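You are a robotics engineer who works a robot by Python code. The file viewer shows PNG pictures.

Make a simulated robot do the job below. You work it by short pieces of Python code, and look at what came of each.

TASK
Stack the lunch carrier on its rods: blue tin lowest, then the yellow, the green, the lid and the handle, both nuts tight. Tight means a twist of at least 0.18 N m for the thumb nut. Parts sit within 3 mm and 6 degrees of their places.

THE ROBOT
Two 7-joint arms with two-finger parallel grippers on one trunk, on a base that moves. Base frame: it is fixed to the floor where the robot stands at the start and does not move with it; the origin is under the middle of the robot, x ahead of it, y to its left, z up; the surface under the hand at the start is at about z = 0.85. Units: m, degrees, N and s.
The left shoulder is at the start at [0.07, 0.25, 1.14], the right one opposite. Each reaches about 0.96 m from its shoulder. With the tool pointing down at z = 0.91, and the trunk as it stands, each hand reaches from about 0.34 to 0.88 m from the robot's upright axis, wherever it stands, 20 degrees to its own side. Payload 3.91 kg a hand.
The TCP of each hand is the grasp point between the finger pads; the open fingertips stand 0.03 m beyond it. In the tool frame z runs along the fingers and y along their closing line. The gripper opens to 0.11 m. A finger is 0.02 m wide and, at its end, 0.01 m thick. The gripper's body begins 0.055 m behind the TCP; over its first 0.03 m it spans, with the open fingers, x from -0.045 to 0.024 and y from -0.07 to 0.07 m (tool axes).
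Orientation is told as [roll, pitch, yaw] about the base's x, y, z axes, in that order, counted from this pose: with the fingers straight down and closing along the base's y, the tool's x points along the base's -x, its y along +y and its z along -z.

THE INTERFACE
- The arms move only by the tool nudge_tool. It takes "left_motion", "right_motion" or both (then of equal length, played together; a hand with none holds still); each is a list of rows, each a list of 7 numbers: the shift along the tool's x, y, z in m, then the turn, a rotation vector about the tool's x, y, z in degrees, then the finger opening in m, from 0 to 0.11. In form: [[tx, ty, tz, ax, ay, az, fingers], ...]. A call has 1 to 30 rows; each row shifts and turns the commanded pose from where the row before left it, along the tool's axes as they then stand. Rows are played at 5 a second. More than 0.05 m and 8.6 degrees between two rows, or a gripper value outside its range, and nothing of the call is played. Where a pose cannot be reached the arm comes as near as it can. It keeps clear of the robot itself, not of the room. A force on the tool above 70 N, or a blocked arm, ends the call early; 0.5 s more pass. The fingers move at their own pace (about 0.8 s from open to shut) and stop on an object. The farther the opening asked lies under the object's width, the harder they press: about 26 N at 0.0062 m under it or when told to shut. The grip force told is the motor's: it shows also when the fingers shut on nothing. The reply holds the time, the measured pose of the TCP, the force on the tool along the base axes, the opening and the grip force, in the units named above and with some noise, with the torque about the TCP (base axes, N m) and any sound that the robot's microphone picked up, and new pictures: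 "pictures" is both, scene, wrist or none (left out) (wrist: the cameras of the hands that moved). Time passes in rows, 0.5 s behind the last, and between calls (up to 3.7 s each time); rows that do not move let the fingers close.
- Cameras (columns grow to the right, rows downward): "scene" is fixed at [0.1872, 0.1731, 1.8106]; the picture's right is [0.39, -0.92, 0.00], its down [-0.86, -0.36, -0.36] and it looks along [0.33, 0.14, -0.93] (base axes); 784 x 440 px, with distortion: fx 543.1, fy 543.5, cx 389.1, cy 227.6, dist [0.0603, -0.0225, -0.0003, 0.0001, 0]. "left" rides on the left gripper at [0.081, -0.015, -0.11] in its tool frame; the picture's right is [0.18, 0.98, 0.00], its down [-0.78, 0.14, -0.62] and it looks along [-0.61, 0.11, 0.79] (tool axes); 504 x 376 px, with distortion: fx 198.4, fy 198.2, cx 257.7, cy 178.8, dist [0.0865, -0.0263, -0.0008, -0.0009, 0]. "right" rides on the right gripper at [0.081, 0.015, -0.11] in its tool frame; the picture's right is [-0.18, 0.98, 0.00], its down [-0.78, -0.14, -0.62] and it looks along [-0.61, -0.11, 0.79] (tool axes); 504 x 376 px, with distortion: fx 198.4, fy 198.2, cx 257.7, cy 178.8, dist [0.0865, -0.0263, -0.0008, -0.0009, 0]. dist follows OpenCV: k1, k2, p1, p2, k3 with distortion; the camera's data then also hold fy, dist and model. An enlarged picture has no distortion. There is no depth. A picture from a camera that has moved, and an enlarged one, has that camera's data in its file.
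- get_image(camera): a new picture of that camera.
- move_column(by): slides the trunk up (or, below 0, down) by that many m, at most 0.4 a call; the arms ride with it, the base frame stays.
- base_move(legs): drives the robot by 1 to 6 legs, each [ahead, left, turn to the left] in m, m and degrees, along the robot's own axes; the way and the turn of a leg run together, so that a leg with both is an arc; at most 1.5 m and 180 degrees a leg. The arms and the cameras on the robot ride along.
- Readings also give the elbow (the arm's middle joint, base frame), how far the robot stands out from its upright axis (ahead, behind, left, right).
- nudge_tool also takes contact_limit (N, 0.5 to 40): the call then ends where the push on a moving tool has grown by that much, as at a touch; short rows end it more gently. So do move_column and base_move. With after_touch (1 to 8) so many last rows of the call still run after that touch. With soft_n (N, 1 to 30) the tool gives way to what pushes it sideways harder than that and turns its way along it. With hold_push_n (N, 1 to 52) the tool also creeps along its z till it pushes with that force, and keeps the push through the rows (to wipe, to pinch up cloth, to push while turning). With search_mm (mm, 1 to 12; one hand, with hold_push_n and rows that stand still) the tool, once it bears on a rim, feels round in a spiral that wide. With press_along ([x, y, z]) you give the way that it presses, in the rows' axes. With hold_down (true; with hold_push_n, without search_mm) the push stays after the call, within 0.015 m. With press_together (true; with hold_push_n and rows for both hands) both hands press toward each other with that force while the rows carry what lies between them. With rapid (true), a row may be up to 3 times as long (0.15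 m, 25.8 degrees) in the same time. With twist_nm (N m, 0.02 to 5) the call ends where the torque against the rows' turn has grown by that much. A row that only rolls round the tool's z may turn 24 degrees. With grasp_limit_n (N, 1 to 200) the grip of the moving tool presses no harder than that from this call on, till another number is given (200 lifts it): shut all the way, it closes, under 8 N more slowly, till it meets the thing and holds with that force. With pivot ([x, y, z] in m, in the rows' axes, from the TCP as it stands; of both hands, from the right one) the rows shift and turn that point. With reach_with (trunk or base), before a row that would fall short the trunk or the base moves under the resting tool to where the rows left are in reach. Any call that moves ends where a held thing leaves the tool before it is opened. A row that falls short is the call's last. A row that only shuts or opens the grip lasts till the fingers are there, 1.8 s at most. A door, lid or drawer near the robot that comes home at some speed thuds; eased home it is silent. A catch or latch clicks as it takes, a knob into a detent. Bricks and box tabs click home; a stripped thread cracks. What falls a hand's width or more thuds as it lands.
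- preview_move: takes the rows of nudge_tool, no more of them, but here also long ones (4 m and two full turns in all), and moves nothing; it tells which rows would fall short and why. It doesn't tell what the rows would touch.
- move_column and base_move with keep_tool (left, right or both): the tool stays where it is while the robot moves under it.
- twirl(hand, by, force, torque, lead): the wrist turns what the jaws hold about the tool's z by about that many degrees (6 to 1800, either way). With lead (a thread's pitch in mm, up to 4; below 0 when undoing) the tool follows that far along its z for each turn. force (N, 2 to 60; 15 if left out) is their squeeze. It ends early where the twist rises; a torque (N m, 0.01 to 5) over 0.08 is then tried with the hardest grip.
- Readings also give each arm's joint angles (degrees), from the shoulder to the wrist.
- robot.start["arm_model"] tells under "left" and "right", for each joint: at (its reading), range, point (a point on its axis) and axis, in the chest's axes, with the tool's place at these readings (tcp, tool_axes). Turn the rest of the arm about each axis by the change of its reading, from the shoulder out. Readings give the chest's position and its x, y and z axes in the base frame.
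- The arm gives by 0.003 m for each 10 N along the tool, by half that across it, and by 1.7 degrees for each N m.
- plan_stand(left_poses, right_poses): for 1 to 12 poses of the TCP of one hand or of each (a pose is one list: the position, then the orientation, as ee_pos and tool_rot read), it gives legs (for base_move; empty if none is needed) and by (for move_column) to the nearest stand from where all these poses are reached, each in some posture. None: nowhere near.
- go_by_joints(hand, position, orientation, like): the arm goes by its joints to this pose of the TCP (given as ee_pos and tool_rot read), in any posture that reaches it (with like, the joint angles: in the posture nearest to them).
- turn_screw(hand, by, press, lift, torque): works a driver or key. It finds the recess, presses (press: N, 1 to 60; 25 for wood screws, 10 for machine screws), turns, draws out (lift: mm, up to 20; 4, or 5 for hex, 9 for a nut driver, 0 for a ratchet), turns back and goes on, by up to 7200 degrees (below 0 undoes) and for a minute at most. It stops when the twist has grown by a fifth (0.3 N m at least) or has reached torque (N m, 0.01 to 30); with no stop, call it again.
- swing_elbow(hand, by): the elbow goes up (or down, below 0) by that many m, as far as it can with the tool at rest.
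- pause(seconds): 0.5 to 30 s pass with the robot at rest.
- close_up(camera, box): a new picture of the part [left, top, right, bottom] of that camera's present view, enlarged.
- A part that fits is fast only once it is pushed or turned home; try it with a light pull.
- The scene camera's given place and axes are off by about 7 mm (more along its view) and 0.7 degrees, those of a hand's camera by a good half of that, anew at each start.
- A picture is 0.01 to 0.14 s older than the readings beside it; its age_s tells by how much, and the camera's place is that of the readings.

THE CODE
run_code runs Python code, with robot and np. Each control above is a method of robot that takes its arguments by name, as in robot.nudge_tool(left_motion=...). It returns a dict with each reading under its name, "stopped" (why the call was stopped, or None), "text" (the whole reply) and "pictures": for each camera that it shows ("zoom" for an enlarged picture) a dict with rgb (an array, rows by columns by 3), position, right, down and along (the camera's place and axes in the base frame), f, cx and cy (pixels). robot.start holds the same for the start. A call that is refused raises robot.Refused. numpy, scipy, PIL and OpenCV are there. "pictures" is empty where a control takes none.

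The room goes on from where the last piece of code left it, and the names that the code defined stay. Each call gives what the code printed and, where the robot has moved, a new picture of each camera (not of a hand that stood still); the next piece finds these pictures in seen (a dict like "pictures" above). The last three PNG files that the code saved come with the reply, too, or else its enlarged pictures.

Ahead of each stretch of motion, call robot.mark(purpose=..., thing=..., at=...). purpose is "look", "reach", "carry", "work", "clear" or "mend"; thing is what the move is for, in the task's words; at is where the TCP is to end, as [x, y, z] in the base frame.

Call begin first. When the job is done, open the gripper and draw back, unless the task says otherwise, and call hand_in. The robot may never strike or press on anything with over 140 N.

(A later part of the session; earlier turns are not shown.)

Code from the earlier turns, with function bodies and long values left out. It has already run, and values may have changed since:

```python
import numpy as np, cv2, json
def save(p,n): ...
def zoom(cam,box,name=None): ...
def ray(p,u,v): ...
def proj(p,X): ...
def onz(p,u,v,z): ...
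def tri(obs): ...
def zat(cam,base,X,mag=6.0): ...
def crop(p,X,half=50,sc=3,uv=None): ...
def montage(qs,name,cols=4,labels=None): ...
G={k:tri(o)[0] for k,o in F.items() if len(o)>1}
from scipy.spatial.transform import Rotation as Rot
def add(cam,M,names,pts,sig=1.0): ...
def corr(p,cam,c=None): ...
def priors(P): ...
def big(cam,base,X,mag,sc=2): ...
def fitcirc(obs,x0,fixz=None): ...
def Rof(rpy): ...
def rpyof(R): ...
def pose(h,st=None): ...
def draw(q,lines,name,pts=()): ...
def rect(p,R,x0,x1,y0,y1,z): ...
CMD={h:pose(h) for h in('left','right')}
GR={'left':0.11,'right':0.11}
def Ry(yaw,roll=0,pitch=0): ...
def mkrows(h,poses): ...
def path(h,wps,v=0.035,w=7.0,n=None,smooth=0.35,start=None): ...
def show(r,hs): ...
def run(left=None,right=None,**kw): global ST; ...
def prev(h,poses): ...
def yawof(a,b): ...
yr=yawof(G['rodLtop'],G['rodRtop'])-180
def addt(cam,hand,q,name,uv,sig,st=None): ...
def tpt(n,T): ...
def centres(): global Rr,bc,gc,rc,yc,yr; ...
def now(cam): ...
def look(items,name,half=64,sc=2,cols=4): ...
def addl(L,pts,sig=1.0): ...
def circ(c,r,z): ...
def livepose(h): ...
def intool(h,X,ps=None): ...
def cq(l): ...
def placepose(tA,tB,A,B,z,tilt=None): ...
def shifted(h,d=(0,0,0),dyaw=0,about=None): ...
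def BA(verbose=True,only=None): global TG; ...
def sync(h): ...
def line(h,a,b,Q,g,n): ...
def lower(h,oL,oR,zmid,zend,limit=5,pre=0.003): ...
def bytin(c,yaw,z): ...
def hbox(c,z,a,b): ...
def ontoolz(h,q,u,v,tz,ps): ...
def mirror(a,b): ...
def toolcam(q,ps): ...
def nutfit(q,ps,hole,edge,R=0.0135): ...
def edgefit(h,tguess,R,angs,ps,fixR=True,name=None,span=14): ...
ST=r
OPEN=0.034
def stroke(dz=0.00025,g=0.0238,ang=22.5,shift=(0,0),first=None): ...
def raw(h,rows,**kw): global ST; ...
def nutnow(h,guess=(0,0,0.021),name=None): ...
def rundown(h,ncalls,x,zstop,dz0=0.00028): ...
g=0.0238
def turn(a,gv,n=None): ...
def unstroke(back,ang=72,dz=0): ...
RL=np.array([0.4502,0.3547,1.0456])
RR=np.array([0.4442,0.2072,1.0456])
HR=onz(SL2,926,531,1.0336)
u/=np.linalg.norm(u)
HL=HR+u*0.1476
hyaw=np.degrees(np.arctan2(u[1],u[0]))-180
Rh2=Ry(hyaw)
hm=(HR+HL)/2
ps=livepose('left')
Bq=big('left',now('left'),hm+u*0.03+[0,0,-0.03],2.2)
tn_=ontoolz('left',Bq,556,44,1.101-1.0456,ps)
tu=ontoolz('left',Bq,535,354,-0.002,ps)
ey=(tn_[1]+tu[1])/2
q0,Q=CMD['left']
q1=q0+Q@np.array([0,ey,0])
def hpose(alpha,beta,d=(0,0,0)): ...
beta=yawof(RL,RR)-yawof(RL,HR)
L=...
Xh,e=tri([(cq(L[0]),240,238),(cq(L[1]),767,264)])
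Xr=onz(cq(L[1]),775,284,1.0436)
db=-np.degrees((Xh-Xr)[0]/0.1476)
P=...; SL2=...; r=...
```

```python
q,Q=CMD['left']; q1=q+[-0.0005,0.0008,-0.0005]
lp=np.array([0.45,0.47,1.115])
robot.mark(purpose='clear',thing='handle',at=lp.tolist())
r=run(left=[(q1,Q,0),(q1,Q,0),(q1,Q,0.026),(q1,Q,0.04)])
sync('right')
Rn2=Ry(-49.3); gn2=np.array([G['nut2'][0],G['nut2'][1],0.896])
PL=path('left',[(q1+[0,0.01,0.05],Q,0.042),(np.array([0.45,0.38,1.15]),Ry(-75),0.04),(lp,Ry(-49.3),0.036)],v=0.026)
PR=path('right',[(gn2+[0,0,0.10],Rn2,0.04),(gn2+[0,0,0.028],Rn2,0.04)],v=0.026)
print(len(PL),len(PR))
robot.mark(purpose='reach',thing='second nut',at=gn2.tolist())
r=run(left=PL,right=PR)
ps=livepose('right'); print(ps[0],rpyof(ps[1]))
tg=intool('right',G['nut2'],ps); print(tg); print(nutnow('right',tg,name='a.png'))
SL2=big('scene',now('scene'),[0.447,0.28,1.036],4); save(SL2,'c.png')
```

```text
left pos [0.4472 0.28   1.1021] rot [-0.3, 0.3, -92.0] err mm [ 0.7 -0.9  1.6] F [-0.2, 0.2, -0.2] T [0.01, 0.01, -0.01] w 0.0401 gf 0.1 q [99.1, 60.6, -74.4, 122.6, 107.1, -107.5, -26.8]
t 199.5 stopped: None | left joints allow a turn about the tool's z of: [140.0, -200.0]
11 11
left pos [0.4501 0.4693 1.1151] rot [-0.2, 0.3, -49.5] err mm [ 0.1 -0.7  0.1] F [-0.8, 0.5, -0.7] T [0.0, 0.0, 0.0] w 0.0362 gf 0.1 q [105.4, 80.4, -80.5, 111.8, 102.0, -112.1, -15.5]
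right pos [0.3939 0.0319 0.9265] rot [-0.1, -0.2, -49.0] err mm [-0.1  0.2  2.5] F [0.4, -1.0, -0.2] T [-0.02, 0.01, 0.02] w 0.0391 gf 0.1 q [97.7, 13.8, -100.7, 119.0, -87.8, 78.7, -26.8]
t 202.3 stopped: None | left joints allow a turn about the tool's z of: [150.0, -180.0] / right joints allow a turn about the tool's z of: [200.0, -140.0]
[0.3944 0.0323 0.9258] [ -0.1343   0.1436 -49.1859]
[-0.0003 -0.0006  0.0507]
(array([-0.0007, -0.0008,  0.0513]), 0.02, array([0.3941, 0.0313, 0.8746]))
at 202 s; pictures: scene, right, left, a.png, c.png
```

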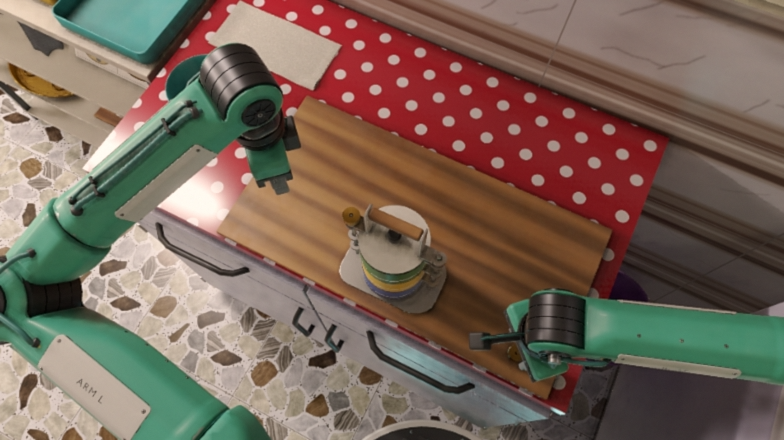

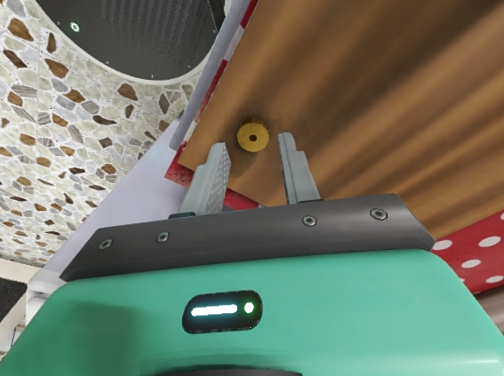

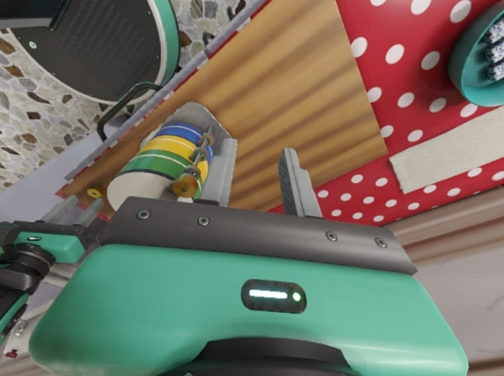

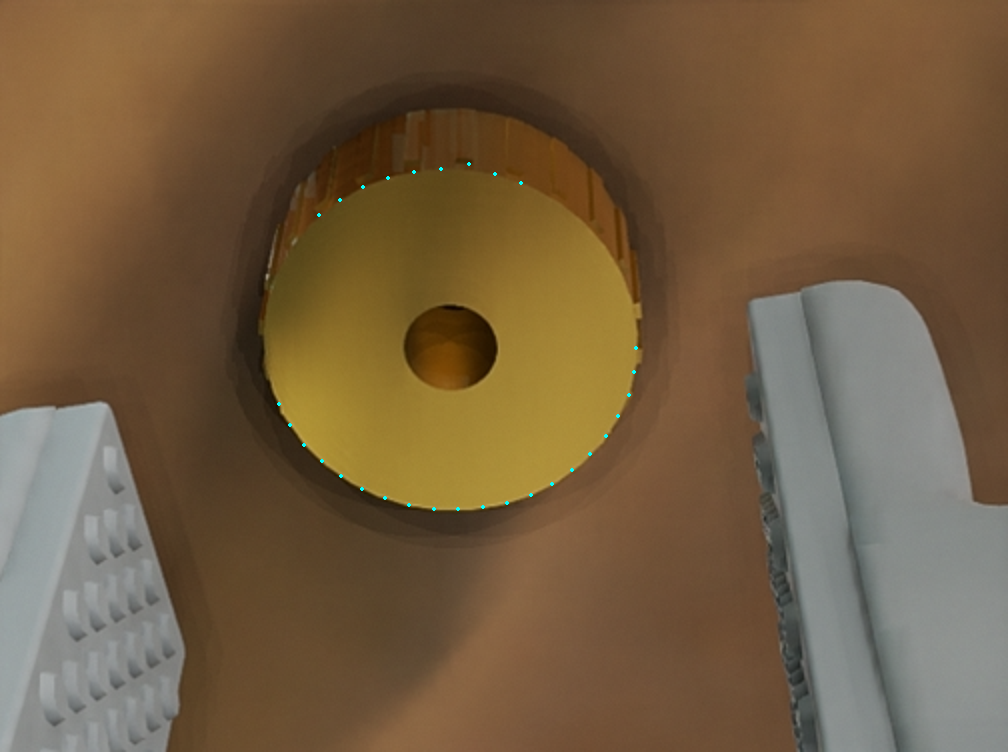

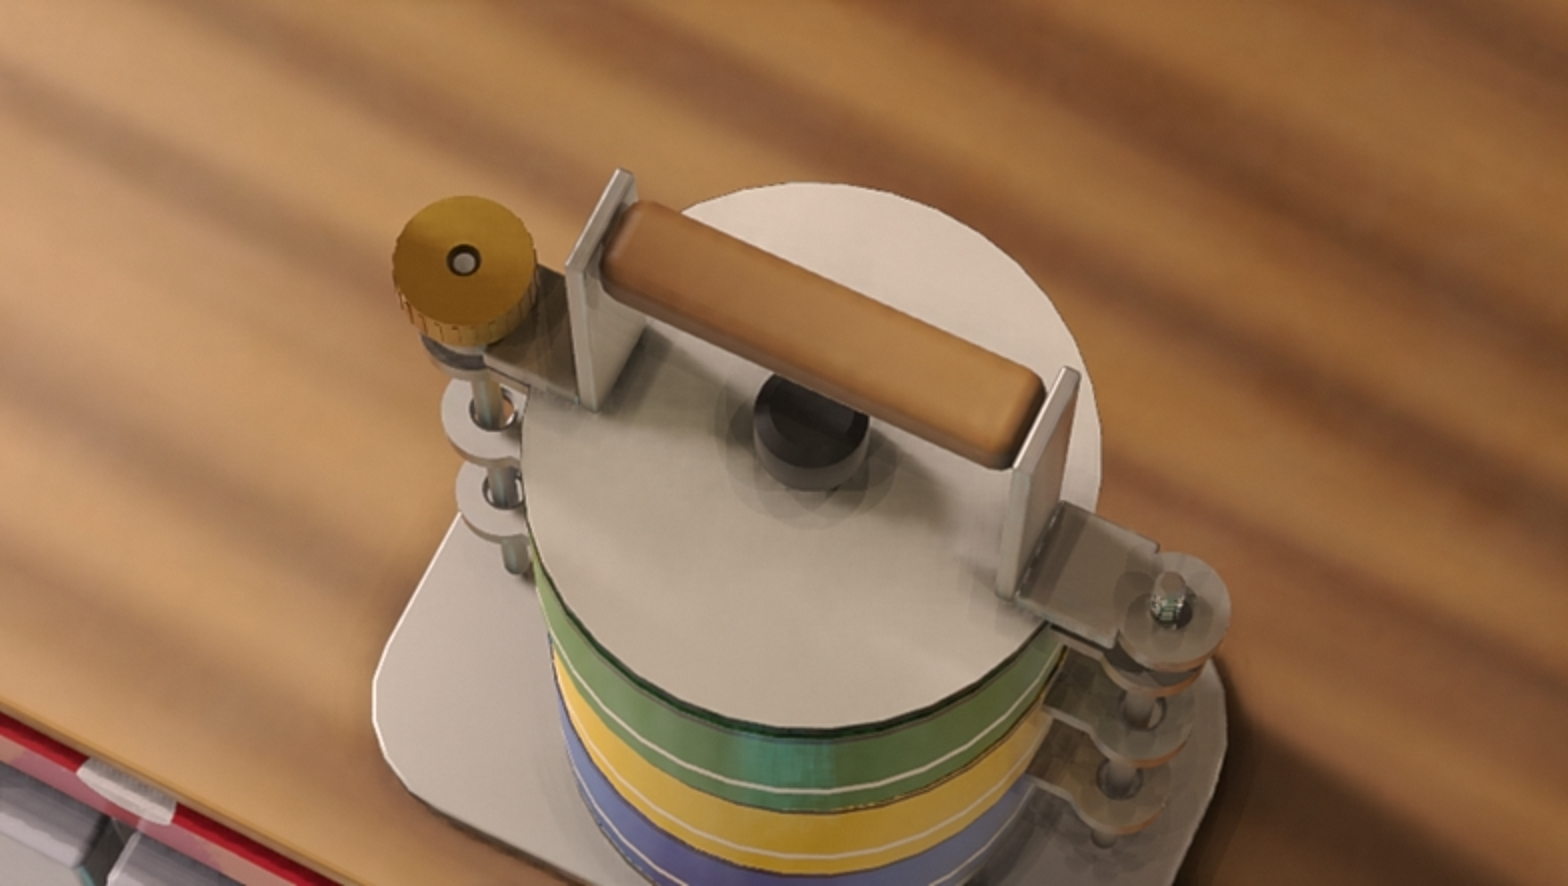

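```python
RR=onz(SL2,1170,584,1.0456); RL=onz(SL2,464,262,1.0456); G['rodLtop']=RL; G['rodRtop']=RR; centres(); print(RL,RR,yr)
sync('right')
q0,Q=CMD['right']; q1=q0+Q@np.array([-0.0006,-0.0008,0.030])
r=run(right=path('right',[(q1,Q,0.036)],v=0.01))
x,e,X=nutnow('right'); print(x,e)
if np.abs(x-[0,0,0.021]).max()<0.003 and e<0.1:
    q2=q1+Q@(x-[0,0,0.021])
    r=run(right=[(q2,Q,0.033),(q2,Q,0.031),(q2,Q,0.0)])
    if 0.024<r['right_gripper_width']<0.029:
        hv=RR+[0,0,0.034+0.033]
        robot.mark(purpose='carry',thing='second nut',at=[float(RR[0]),float(RR[1]),1.073])
        P=path('right',[(q2+[0,0,0.05],Q,0),(np.array([0.41,0.08,1.07]),Q,0),(np.array([0.435,0.16,1.117]),Q,0),(hv+[0,0,0.004],Rn2,0),(hv,Rn2,0)],v=0.03)
        r=prev('right',P)
        r=run(right=P)
        ps=livepose('right'); print(ps[0],rpyof(ps[1]))
        Xn=ps[0]+ps[1]@[0,0,0.021]
        L=look([('right','nut',Xn),('right','rodRtop',RR),('scene','nut',Xn),('scene','rodRtop',RR)],'a.png',half=160,sc=2,cols=2)
        print(edgefit('right',[0,0,0.021],0.0135,list(range(-32,33,8))+list(range(125,236,8)),ps,span=22))
```

```text
[0.4509 0.3545 1.0456] [0.4444 0.2071 1.0456] -92.51990495592818
right pos [0.3956 0.0301 0.8957] rot [0.1, -0.3, -49.1] err mm [ 1.7 -1.  -0.5] F [-0.1, -0.1, 0.2] T [-0.03, -0.03, 0.04] w 0.0366 gf 0.1 q [95.1, 13.5, -103.4, 118.6, -91.9, 77.1, -26.3]
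t 203.6 stopped: None | right joints allow a turn about the tool's z of: [200.0, -140.0]
[ 0.0007 -0.0008  0.0204] 0.02
right pos [0.3935 0.0288 0.8954] rot [0.2, 0.3, -49.0] err mm [ 0.6 -2.3 -1.3] F [-0.3, -0.2, -0.1] T [0.03, -0.04, 0.01] w 0.0253 gf 25.9 q [95.0, 13.8, -103.2, 118.9, -91.8, 76.8, -26.3]
t 204.5 stopped: None | right joints allow a turn about the tool's z of: [200.0, -140.0]
every row is in reach
right pos [0.4457 0.2065 1.1105] rot [0.3, 0.1, -49.6] err mm [ 1.3 -0.6 -2.1] F [0.7, -0.2, -0.1] T [0.03, -0.01, 0.0] w 0.0253 gf 26.2 q [111.2, -9.0, -87.1, 82.1, -69.6, 92.0, -38.5]
t 207.6 stopped: None | right joints allow a turn about the tool's z of: [230.0, -130.0]
[0.4458 0.2055 1.111 ] [  0.2013   0.2049 -49.6415]
(array([0.0017, 0.0001, 0.0187]), array([-0.43,  0.38,  0.04, -0.39,  0.52, -0.39,  0.53,  0.01, -0.33,  1.51, -0.02, -0.05, -0.05,  0.01,  0.05, -0.  , -0.  , -0.05,  0.06,  0.08,  0.01,
       -0.03, -0.05]))
at 208 s; pictures: scene, right, a.png
```

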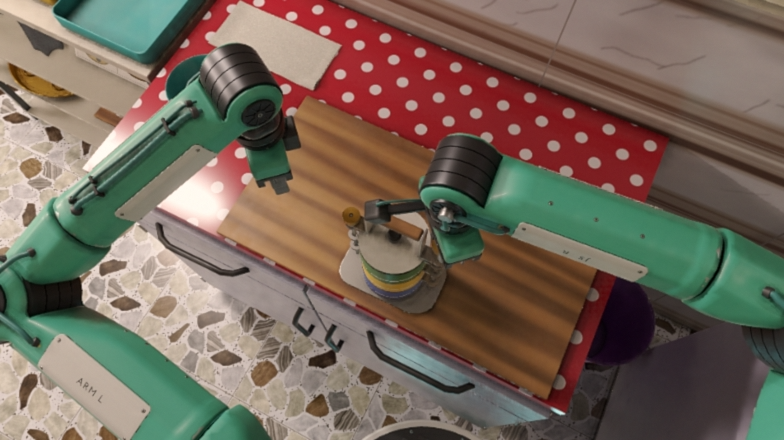

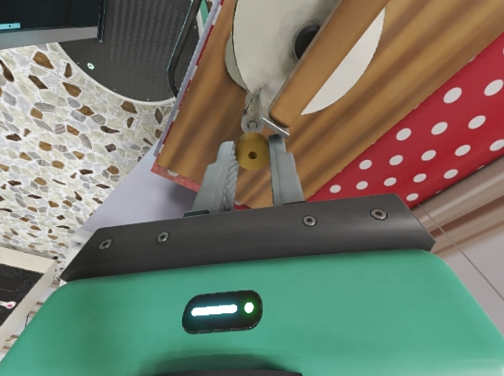

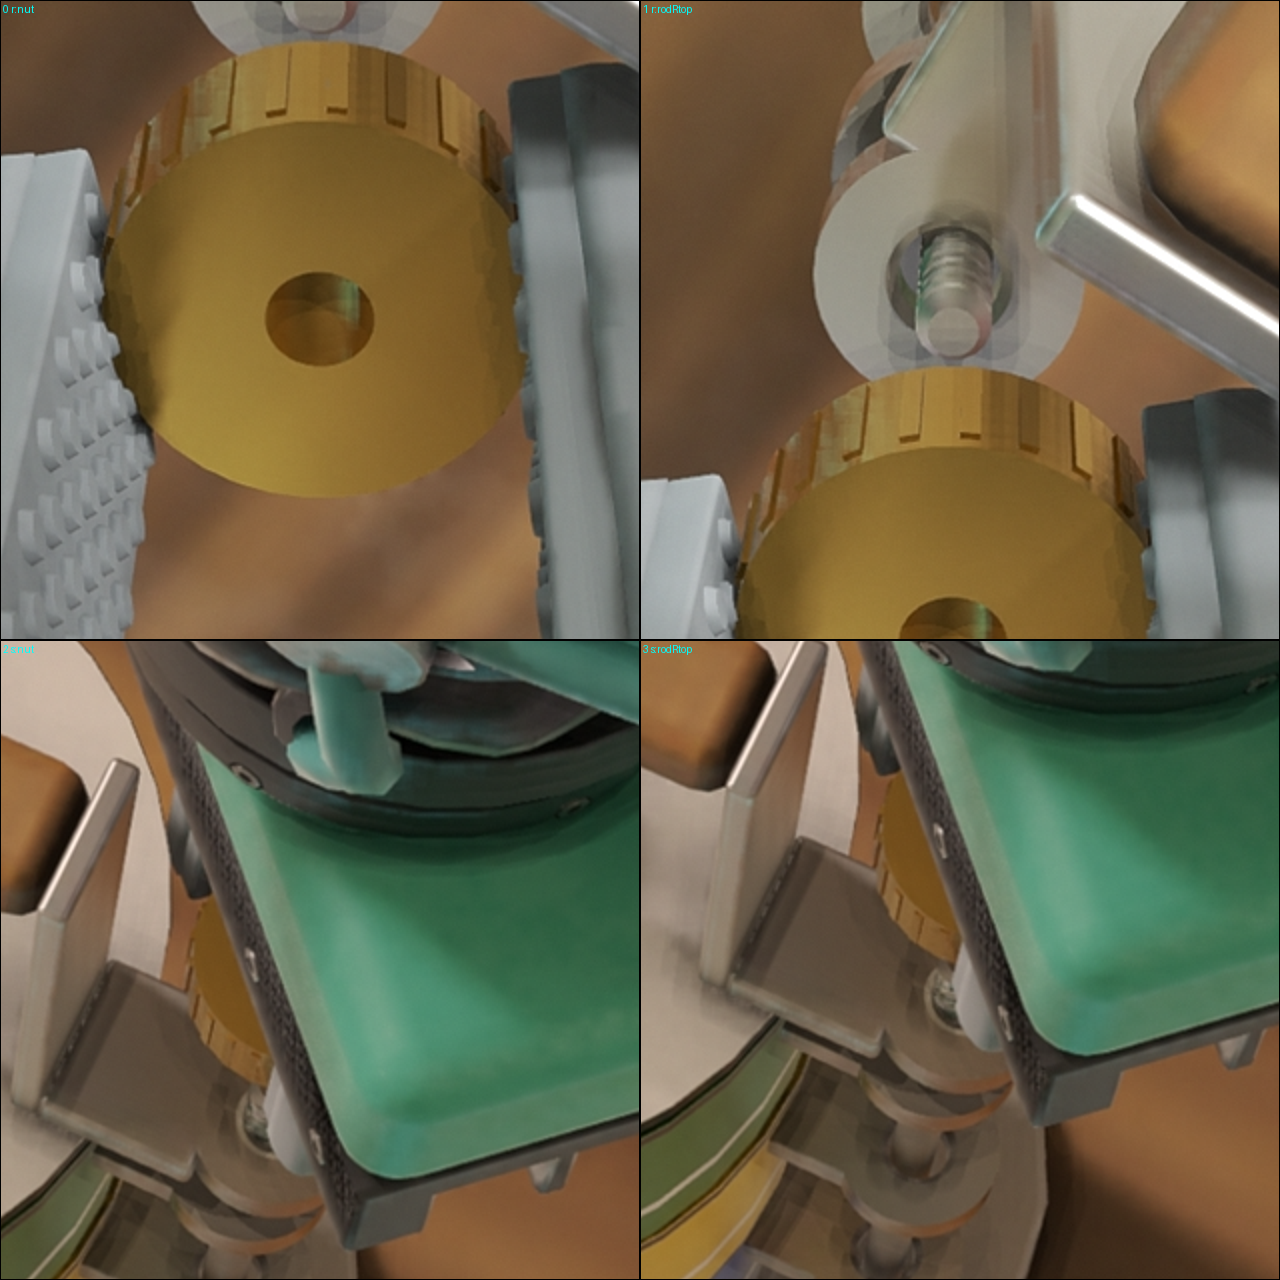

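```python
xn,e=edgefit('right',[0,0,0.021],0.0135,list(range(-32,33,8))+list(range(125,236,8)),ps,span=6); print(xn,e)
print('hole',ontoolz('right',cq(L[0]),320,319,xn[2],ps))
zt=(ps[0][2]+pose('right')[0][2])/2-1.0456
xr=ontoolz('right',cq(L[1]),953,333,zt,ps); print('rod',xr,intool('right',RR,ps),intool('right',RR,pose('right')))
```

```text
[ 0.0005 -0.0001  0.0204] [-0.05  0.04 -0.04 -0.   -0.05 -0.01  0.02  0.25  0.02  0.51 -0.02 -0.04 -0.06 -0.03  0.03 -0.03  0.03 -0.07  0.04  0.06  0.03  0.   -0.01]
hole [0.0005 0.     0.0204]
rod [ 0.0011 -0.001   0.0652] [ 0.0019 -0.0003  0.0655] [ 0.0012 -0.001   0.0649]
at 208 s; pictures: 602_zoom.png
```

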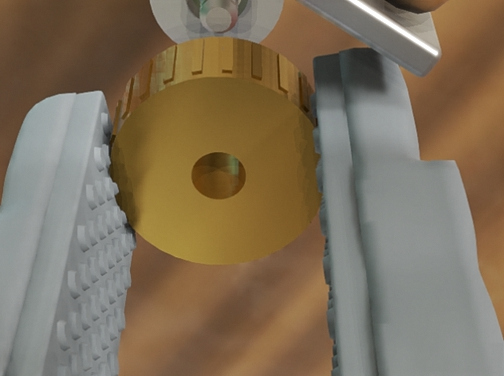

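```python
q0,Q=CMD['right']; a=q0+Q@np.array([0.0007,-0.0009,0.011]); b=a+[0,0,-0.018]; c=b+[0,0,-0.014]
z_hover=(ps[0][2]+pose('right')[0][2])/2
P=[(a,Q,0)]+line('right',a,b,Q,0,3)+line('right',b,c,Q,0,11)
r=run(right=P,contact_limit=4)
ps=livepose('right'); print(ps[0],rpyof(ps[1]),'sunk',z_hover-(ps[0][2]+pose('right')[0][2])/2)
save(big('right',now('right'),ps[0]+ps[1]@[0,0,0.035],5),'a.png')
```

```text
right pos [0.4445 0.2049 1.071 ] rot [0.3, 0.1, -49.6] err mm [ 1.3 -2.1  1.4] F [1.8, 1.0, -0.1] T [0.0, 0.0, -0.02] w 0.0253 gf 26.0 q [108.3, -8.8, -89.6, 84.7, -72.2, 88.9, -37.1]
t 211.2 stopped: stopped in row 14 (right hand): the force on the tool changed by as much as was asked; the commanded pose now lies on the row's line, as far along as the tool got | right joints allow a turn about the tool's z of: [220.0, -130.0] / stopped in row 14 (right hand): the force on the tool changed by as much as was asked; the commanded pose now lies on the row's line, as far along as the tool got
[0.4454 0.2059 1.0708] [  0.3655   0.2691 -49.7339] sunk 0.03986436820544004
at 211 s; pictures: scene, right, a.png
```

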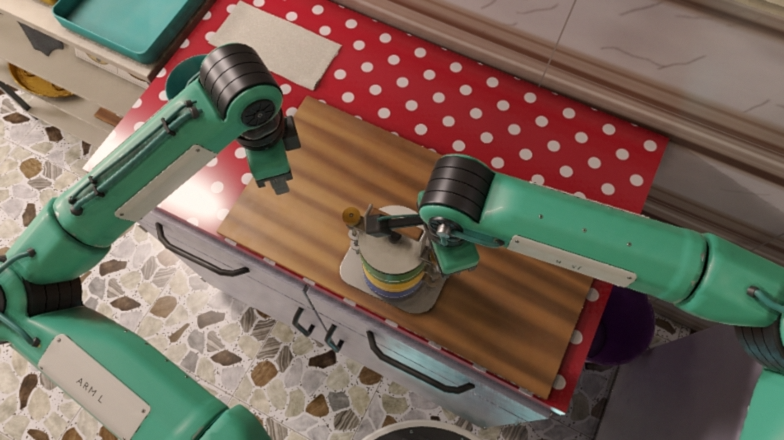

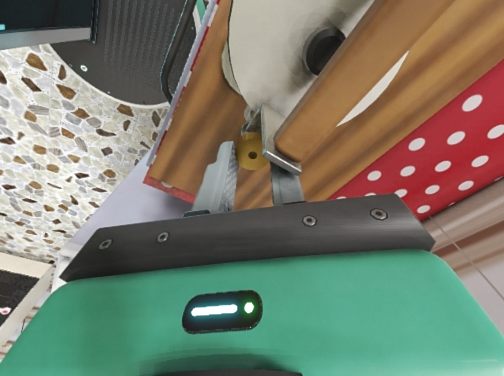

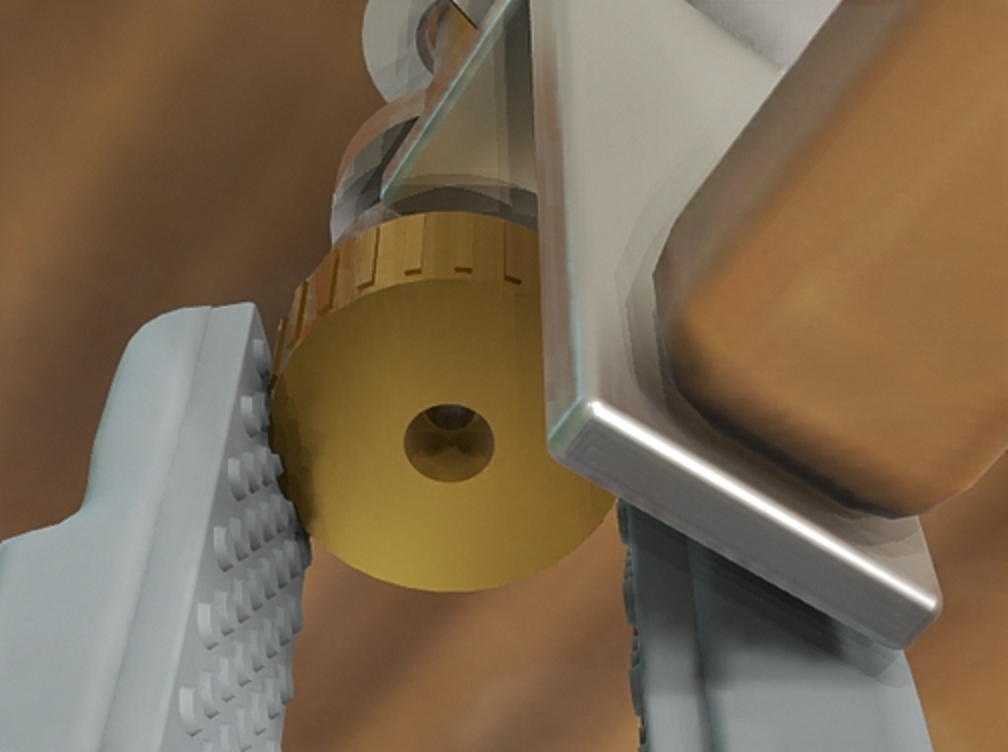

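```python
robot.mark(purpose='work',thing='second nut',at=[float(RR[0]),float(RR[1]),1.068])
rows=[[0,0,0.0005,0,0,0,0.0]]+turn(86,0.0,4)+[[0,0,0.0002,0,0,0,0.0]]+[[0,0,0,0,0,0,OPEN]]
r=raw('right',rows,twist_nm=0.12)
print(nutnow('right',name='a.png'))
```

```text
right [0.4435, 0.2077, 1.0726] [0.1, 0.1, -135.5] F [0.0, 0.6, 0.2] T [0.02, 0.02, -0.01] w 0.0342 gf 0.1 t 213.1 None []
(array([0.0004, 0.0003, 0.0208]), 0.02, array([0.4457, 0.2061, 1.0492]))
at 213 s; pictures: scene, right, a.png
```

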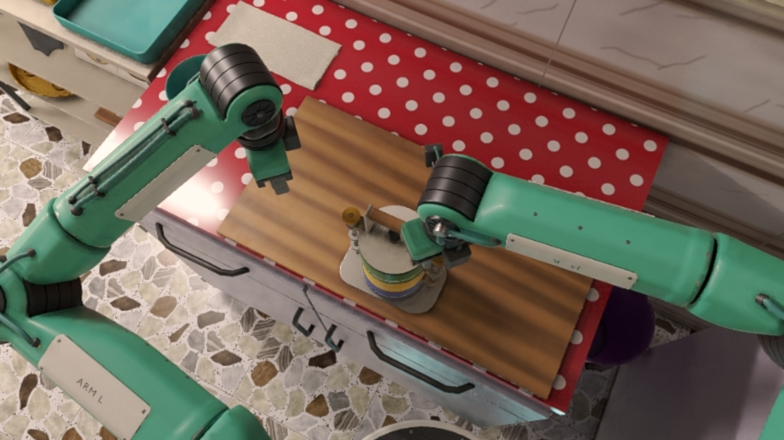

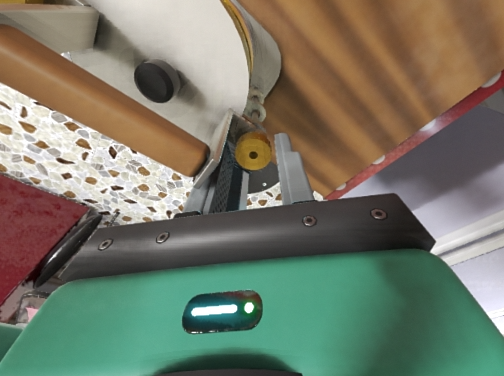

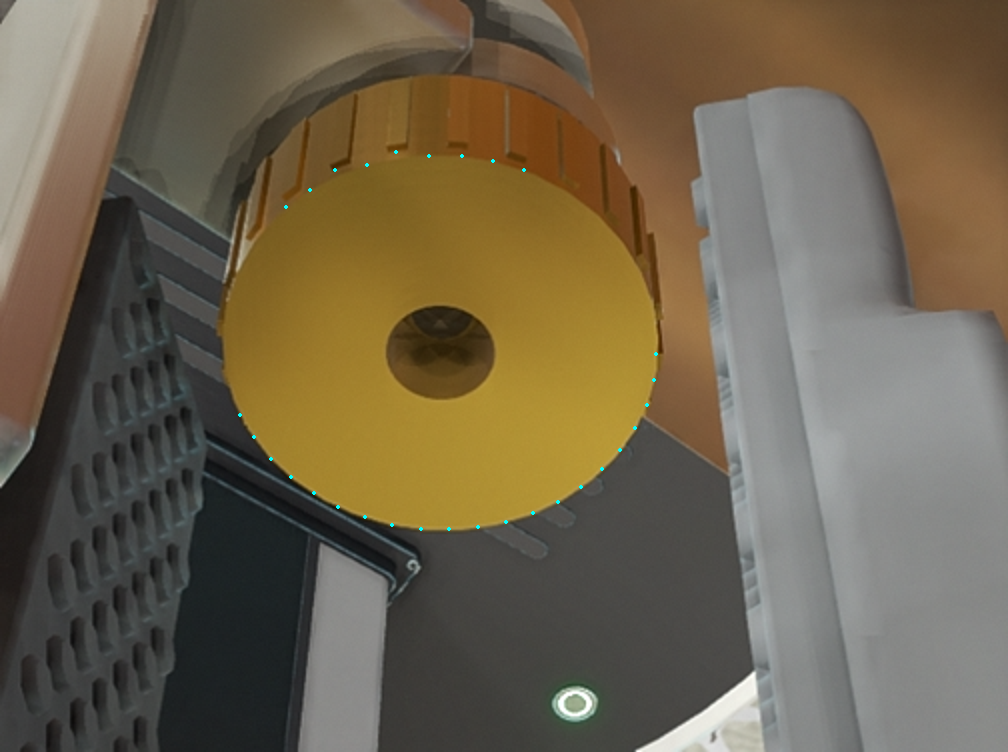

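```python
def stroke2(dz,ang=86):
    return turn(-ang,OPEN,4)+[[0,0,dz/2,0,0,0,OPEN]]+[[0,0,0,0,0,0,g]]+turn(ang,g,4)+[[0,0,dz/2,0,0,0,g]]+[[0,0,0,0,0,0,OPEN]]
TURNED=86
def rundown2(h,ncalls,x):
    global TURNED
    for i in range(ncalls):
        dz=float(np.clip(0.00024+(x[2]-0.021)*0.15,0,0.0005))
        sh=[float(np.clip(v*0.6,-0.0006,0.0006)) if abs(v)>0.0008 else 0.0 for v in x[:2]]
        pre=[[sh[0],sh[1],0,0,0,0,OPEN]] if any(sh) else []
        r=raw(h,pre+stroke2(dz)+stroke2(dz),twist_nm=0.11)
        x,e,X=nutnow(h,x); TURNED+=172
        rl_=onz(corr(now('scene'),'scene'),*proj(corr(now('scene'),'scene'),RL),1.0456)
        print('   nut',x,e,'top',round((r[h+'_ee_pos'][2]-x[2]+X[2])/2,4),TURNED)
        if r['stopped'] or e>0.1 or abs(x[2]-0.021)>0.002 or np.abs(x[:2]).max()>0.002 or np.linalg.norm(r[h+'_wrist_force'])>2.5: break
    return x
x=rundown2('right',6,np.array([0.0004,0.0003,0.0208]))
print(nutnow('right',x,name='a.png'))
SL3=big('scene',now('scene'),[0.447,0.28,1.036],4); save(SL3,'c.png')
```

```text
right [0.4445, 0.2047, 1.0712] [0.1, 0.2, -135.6] F [0.3, 0.2, -0.1] T [0.03, 0.01, 0.02] w 0.0342 gf 0.0 t 219.8 None []
   nut [ 0.0009 -0.0003  0.0211] 0.02 top 1.0499 258
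right [0.4449, 0.2054, 1.071] [-0.1, 0.1, -135.3] F [0.5, -0.1, 0.8] T [0.02, -0.02, -0.01] w 0.0346 gf 0.1 t 226.8 None []
   nut [-0.0005  0.0002  0.0211] 0.025 top 1.0491 430
right [0.4434, 0.208, 1.0707] [0.2, 0.2, -135.1] F [-1.1, 0.1, 0.2] T [-0.03, 0.0, 0.01] w 0.0343 gf 0.0 t 233.1 None []
   nut [0.0006 0.0011 0.0202] 0.04 top 1.049 602
right [0.4454, 0.2051, 1.0699] [0.0, 0.3, -135.5] F [0.2, 0.2, -0.1] T [-0.01, 0.02, -0.05] w 0.0338 gf 0.0 t 239.7 None []
   nut [-0.0007 -0.0005  0.0207] 0.02 top 1.0489 774
right [0.446, 0.2047, 1.0701] [0.2, 0.1, -135.3] F [0.1, 0.3, 0.0] T [0.01, -0.03, 0.0] w 0.0344 gf 0.0 t 246.2 None []
   nut [ 0.0005 -0.0005  0.021 ] 0.02 top 1.0479 946
right [0.4436, 0.205, 1.0702] [-0.1, 0.2, -135.6] F [-0.1, -0.1, -0.3] T [-0.04, -0.01, 0.03] w 0.0345 gf 0.0 t 253.5 None []
   nut [0.0012 0.     0.0217] 0.02 top 1.0475 1118
(array([0.0012, 0.    , 0.0217]), 0.02, array([0.4465, 0.206 , 1.0464]))
at 253 s; pictures: scene, a.png, c.png
```

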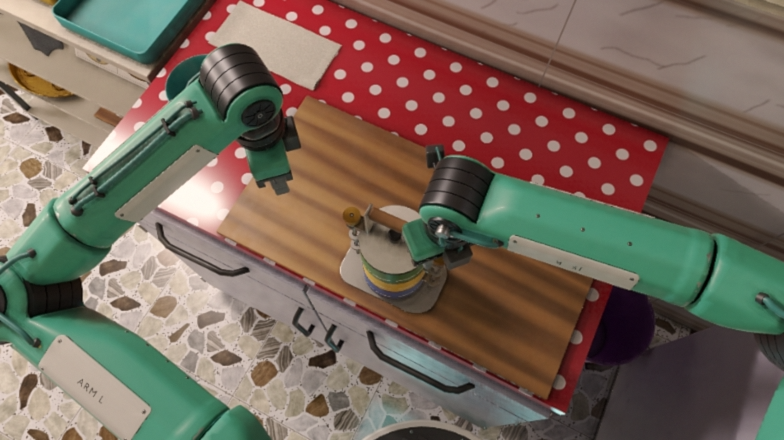

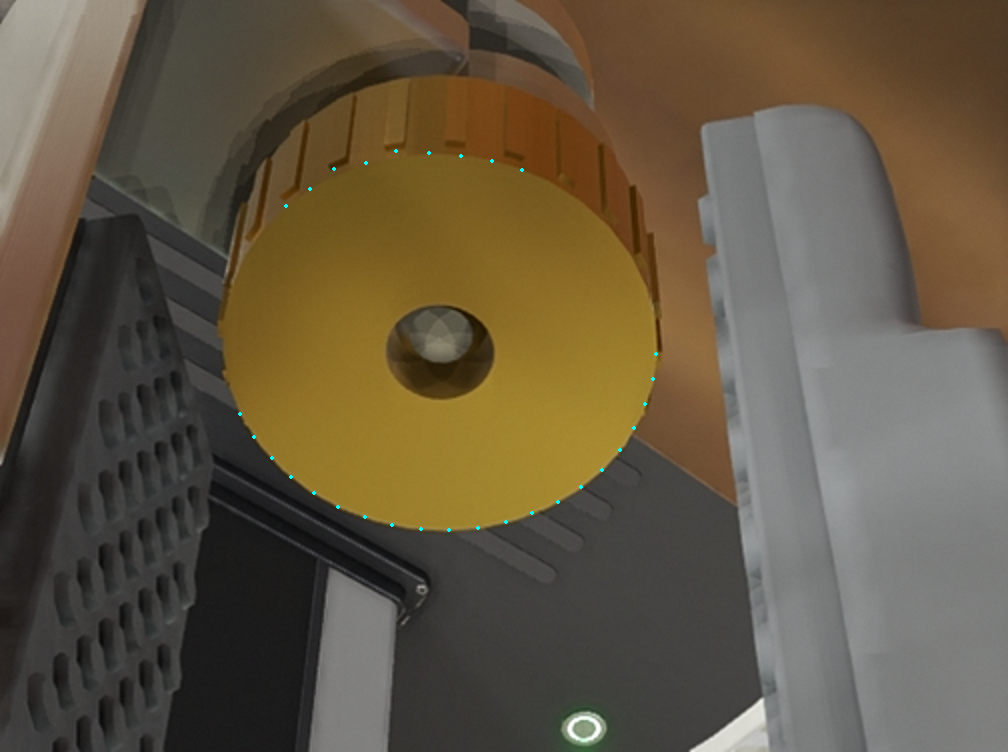

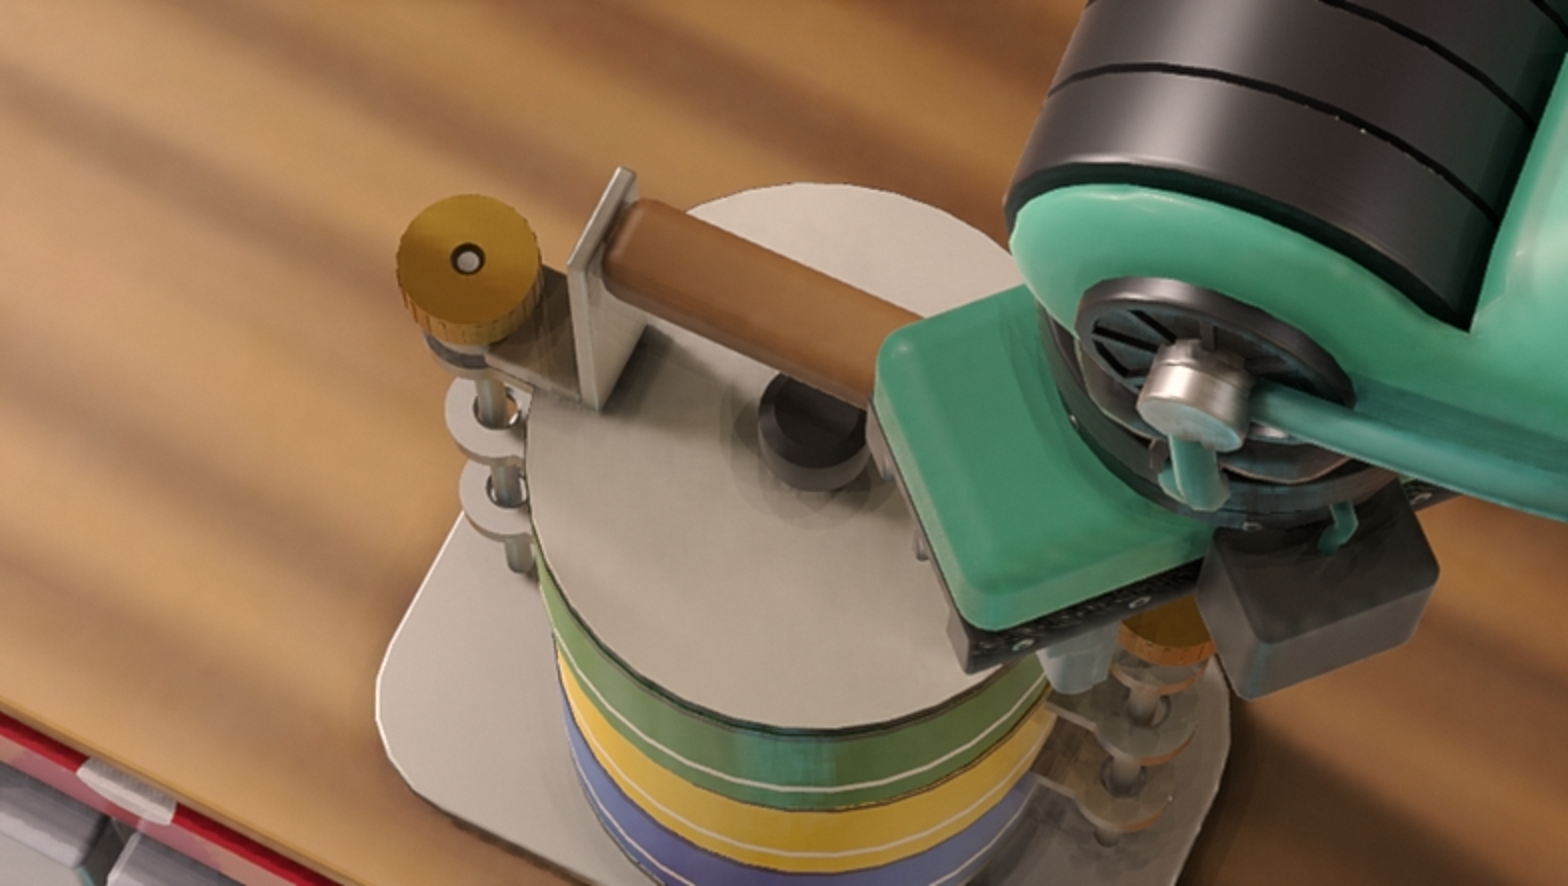

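```python
x=rundown2('right',1,x)
def slowstroke(h,x,ang=86,tw=0.12,gv=0.0):
    sh=[float(np.clip(v*0.6,-0.0006,0.0006)) if abs(v)>0.0008 else 0.0 for v in x[:2]]
    pre=[[sh[0],sh[1],0,0,0,0,OPEN]] if any(sh) else []
    raw(h,pre+turn(-ang,OPEN,4)+[[0,0,0.0002,0,0,0,OPEN]]+[[0,0,0,0,0,0,gv]])
    return raw(h,turn(ang,gv,12),twist_nm=tw)
if not ST['stopped']:
    for i in range(4):
        r=slowstroke('right',x)
        if r['stopped'] or abs(r['right_wrist_torque'][2])>0.08: break
        r=raw('right',[[0,0,0,0,0,0,OPEN]]); x,e,X=nutnow('right',x); print(x,e)
print(ST['text'])
ps=livepose('right'); save(big('right',now('right'),ps[0]+ps[1]@[0,0,0.025],4),'a.png')
SL3=big('scene',now('scene'),[0.447,0.28,1.036],4); save(SL3,'c.png')
```

```text
right [0.4452, 0.2063, 1.0689] [0.0, 0.4, -135.6] F [-0.2, 0.9, -0.6] T [0.05, 0.01, 0.02] w 0.0338 gf 0.0 t 260.0 None []
   nut [0.002  0.0005 0.0171] 0.09 top 1.0503 1290
right [0.4448, 0.2064, 1.0675] [0.4, -0.1, -49.4] F [-1.4, -0.1, -0.1] T [-0.08, 0.06, 0.03] w 0.0251 gf 26.1 t 262.0 None []
right [0.4464, 0.2056, 1.0681] [0.2, 0.2, -135.4] F [1.4, -1.8, 0.5] T [0.02, -0.06, 0.02] w 0.0251 gf 26.1 t 264.8 None []
right [0.4452, 0.208, 1.0677] [0.2, 0.1, -135.3] F [-0.6, -0.3, -0.2] T [0.01, -0.03, -0.01] w 0.0344 gf 0.0 t 265.7 None []
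[-0.0004  0.0012  0.0211] 0.02
right [0.4465, 0.2046, 1.066] [0.0, -0.1, -49.4] F [0.5, -1.3, -0.5] T [0.02, 0.02, 0.01] w 0.0254 gf 26.5 t 267.6 None []
right [0.4462, 0.2048, 1.0658] [0.2, -0.1, -135.7] F [-0.6, -4.0, 0.5] T [0.1, 0.02, 0.09] w 0.0254 gf 26.2 t 270.4 None []
clock: 270.4
left_ee_pos: [0.45, 0.4691, 1.1153]
left_tool_rot: [-0.1, 0.4, -49.5]
left_wrist_force: [-0.6, -0.3, -0.5]
left_wrist_torque: [-0.02, -0.01, 0.0]
left_gripper_width: 0.0362
left_finger_force: 0.1
left_joint angles: [106.6, 80.4, -81.7, 111.8, 102.1, -112.0, -15.5]
left_elbow: [0.1528, 0.6403, 1.1671]
right_ee_pos: [0.4462, 0.2048, 1.0658]
right_tool_rot: [0.2, -0.1, -135.7]
right_wrist_force: [-0.6, -4.0, 0.5]
right_wrist_torque: [0.1, 0.02, 0.09]
right_gripper_width: 0.0254
right_finger_force: 26.2
right_joint angles: [112.7, -9.3, -95.0, 84.3, -66.9, 84.0, 47.1]
right_elbow: [0.432, -0.1659, 1.2881]
right joints allow a turn about the tool's z of: [140.0, -220.0]
trunk travel left (down, up): [-0.574, 0.366]
robot x, y, heading: [0.0026, 0.0004, 0.1]
stands out: [0.539, 0.29, 0.716, 0.316]
chest position: [0.0032, 0.0034, 1.1396]
chest axes: [[1.0, -0.0001, -0.0032], [0.0001, 1.0, -0.0021], [0.0032, 0.0021, 1.0]]
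at 270 s; pictures: scene, right, a.png, c.png
```

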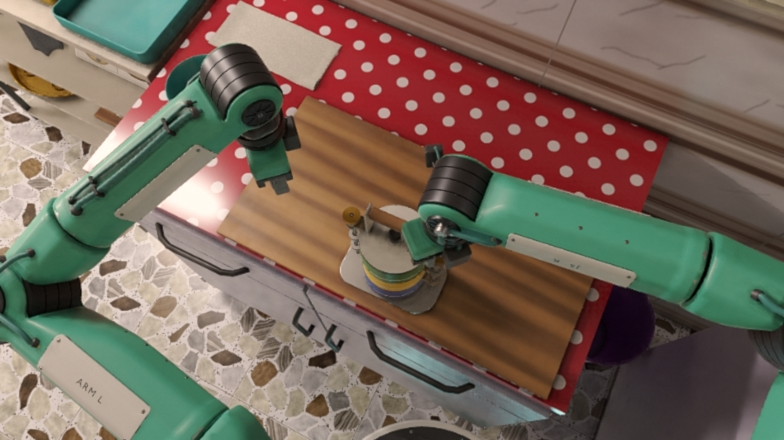

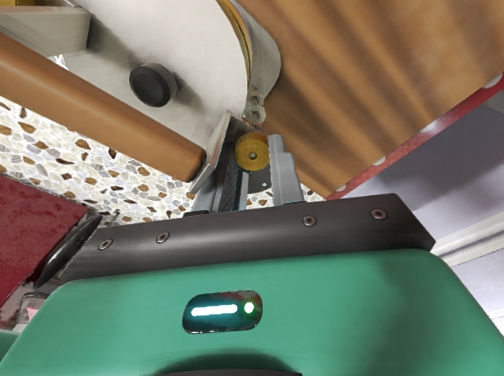

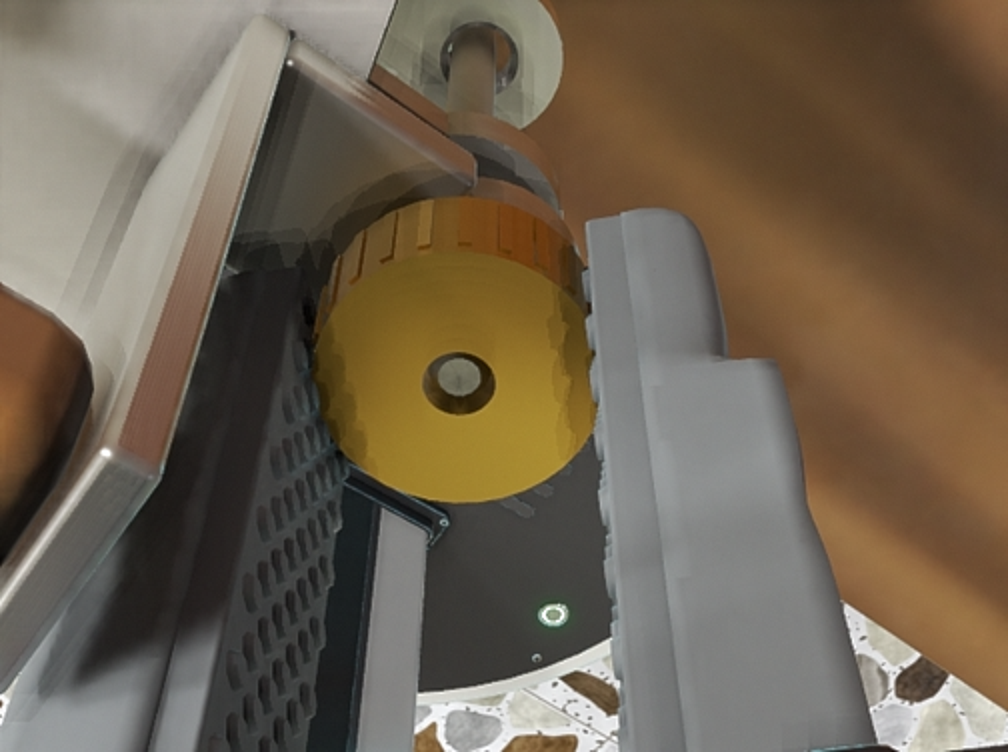

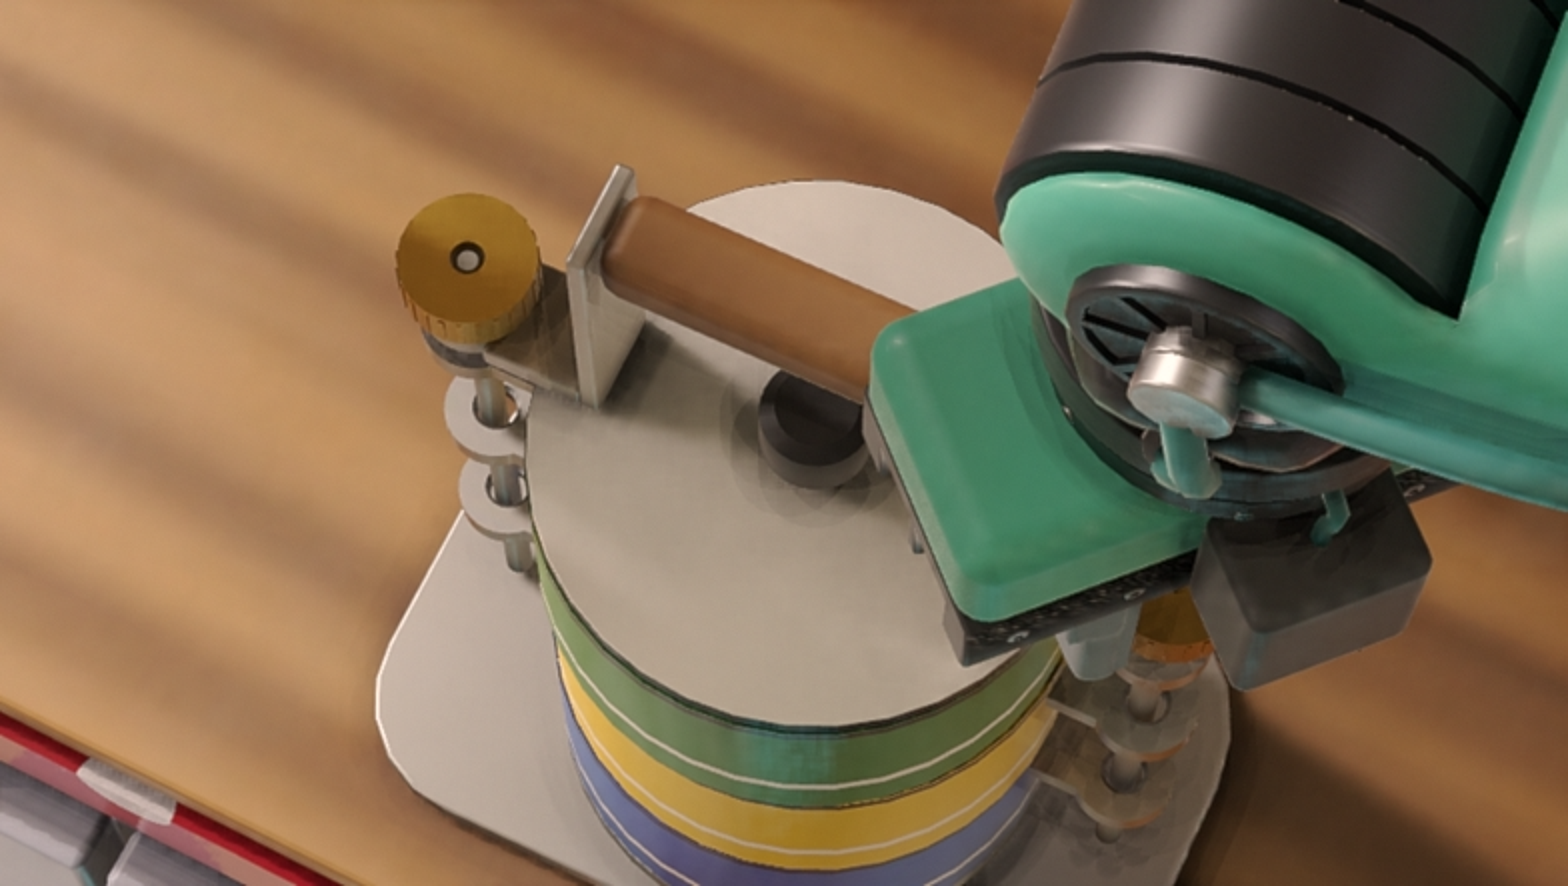

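```python
r=raw('right',[[0,0,0,0,0,0,OPEN]]+turn(-86,OPEN,4)+[[0,0,0,0,0,0,OPEN]]+[[0,0,0,0,0,0,0.0]])
r=raw('right',turn(86,0.0,20),twist_nm=0.25)
print(r['text'])
ps=livepose('right'); save(big('right',now('right'),ps[0]+ps[1]@[0,0,0.025],4),'a.png')
SL3=big('scene',now('scene'),[0.447,0.28,1.036],4); save(SL3,'c.png')
```

```text
right [0.4469, 0.2057, 1.0677] [0.2, 0.1, -49.3] F [0.9, 0.7, -0.2] T [-0.01, -0.01, 0.08] w 0.0257 gf 26.0 t 272.5 None []
right [0.4465, 0.2059, 1.0675] [0.1, 0.0, -135.4] F [2.4, -1.1, -0.3] T [0.06, 0.01, 0.17] w 0.0257 gf 26.8 t 276.9 None []
clock: 276.9
left_ee_pos: [0.4503, 0.4693, 1.1151]
left_tool_rot: [-0.1, 0.4, -49.5]
left_wrist_force: [-0.3, 1.1, 0.5]
left_wrist_torque: [-0.01, 0.02, -0.02]
left_gripper_width: 0.0362
left_finger_force: 0.1
left_joint angles: [106.7, 80.3, -81.7, 111.7, 102.2, -112.2, -15.5]
left_elbow: [0.1539, 0.6405, 1.1676]
right_ee_pos: [0.4465, 0.2059, 1.0675]
right_tool_rot: [0.1, 0.0, -135.4]
right_wrist_force: [2.4, -1.1, -0.3]
right_wrist_torque: [0.06, 0.01, 0.17]
right_gripper_width: 0.0257
right_finger_force: 26.8
right_joint angles: [113.3, -9.3, -95.3, 84.3, -66.4, 83.7, 46.7]
right_elbow: [0.4293, -0.1653, 1.2895]
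right joints allow a turn about the tool's z of: [140.0, -220.0]
trunk travel left (down, up): [-0.574, 0.366]
robot x, y, heading: [0.0026, 0.0004, 0.1]
stands out: [0.539, 0.29, 0.716, 0.316]
chest position: [0.0044, 0.0036, 1.1381]
chest axes: [[1.0, 0.0, -0.0035], [0.0, 1.0, -0.0022], [0.0035, 0.0022, 1.0]]
at 277 s; pictures: scene, a.png, c.png
```

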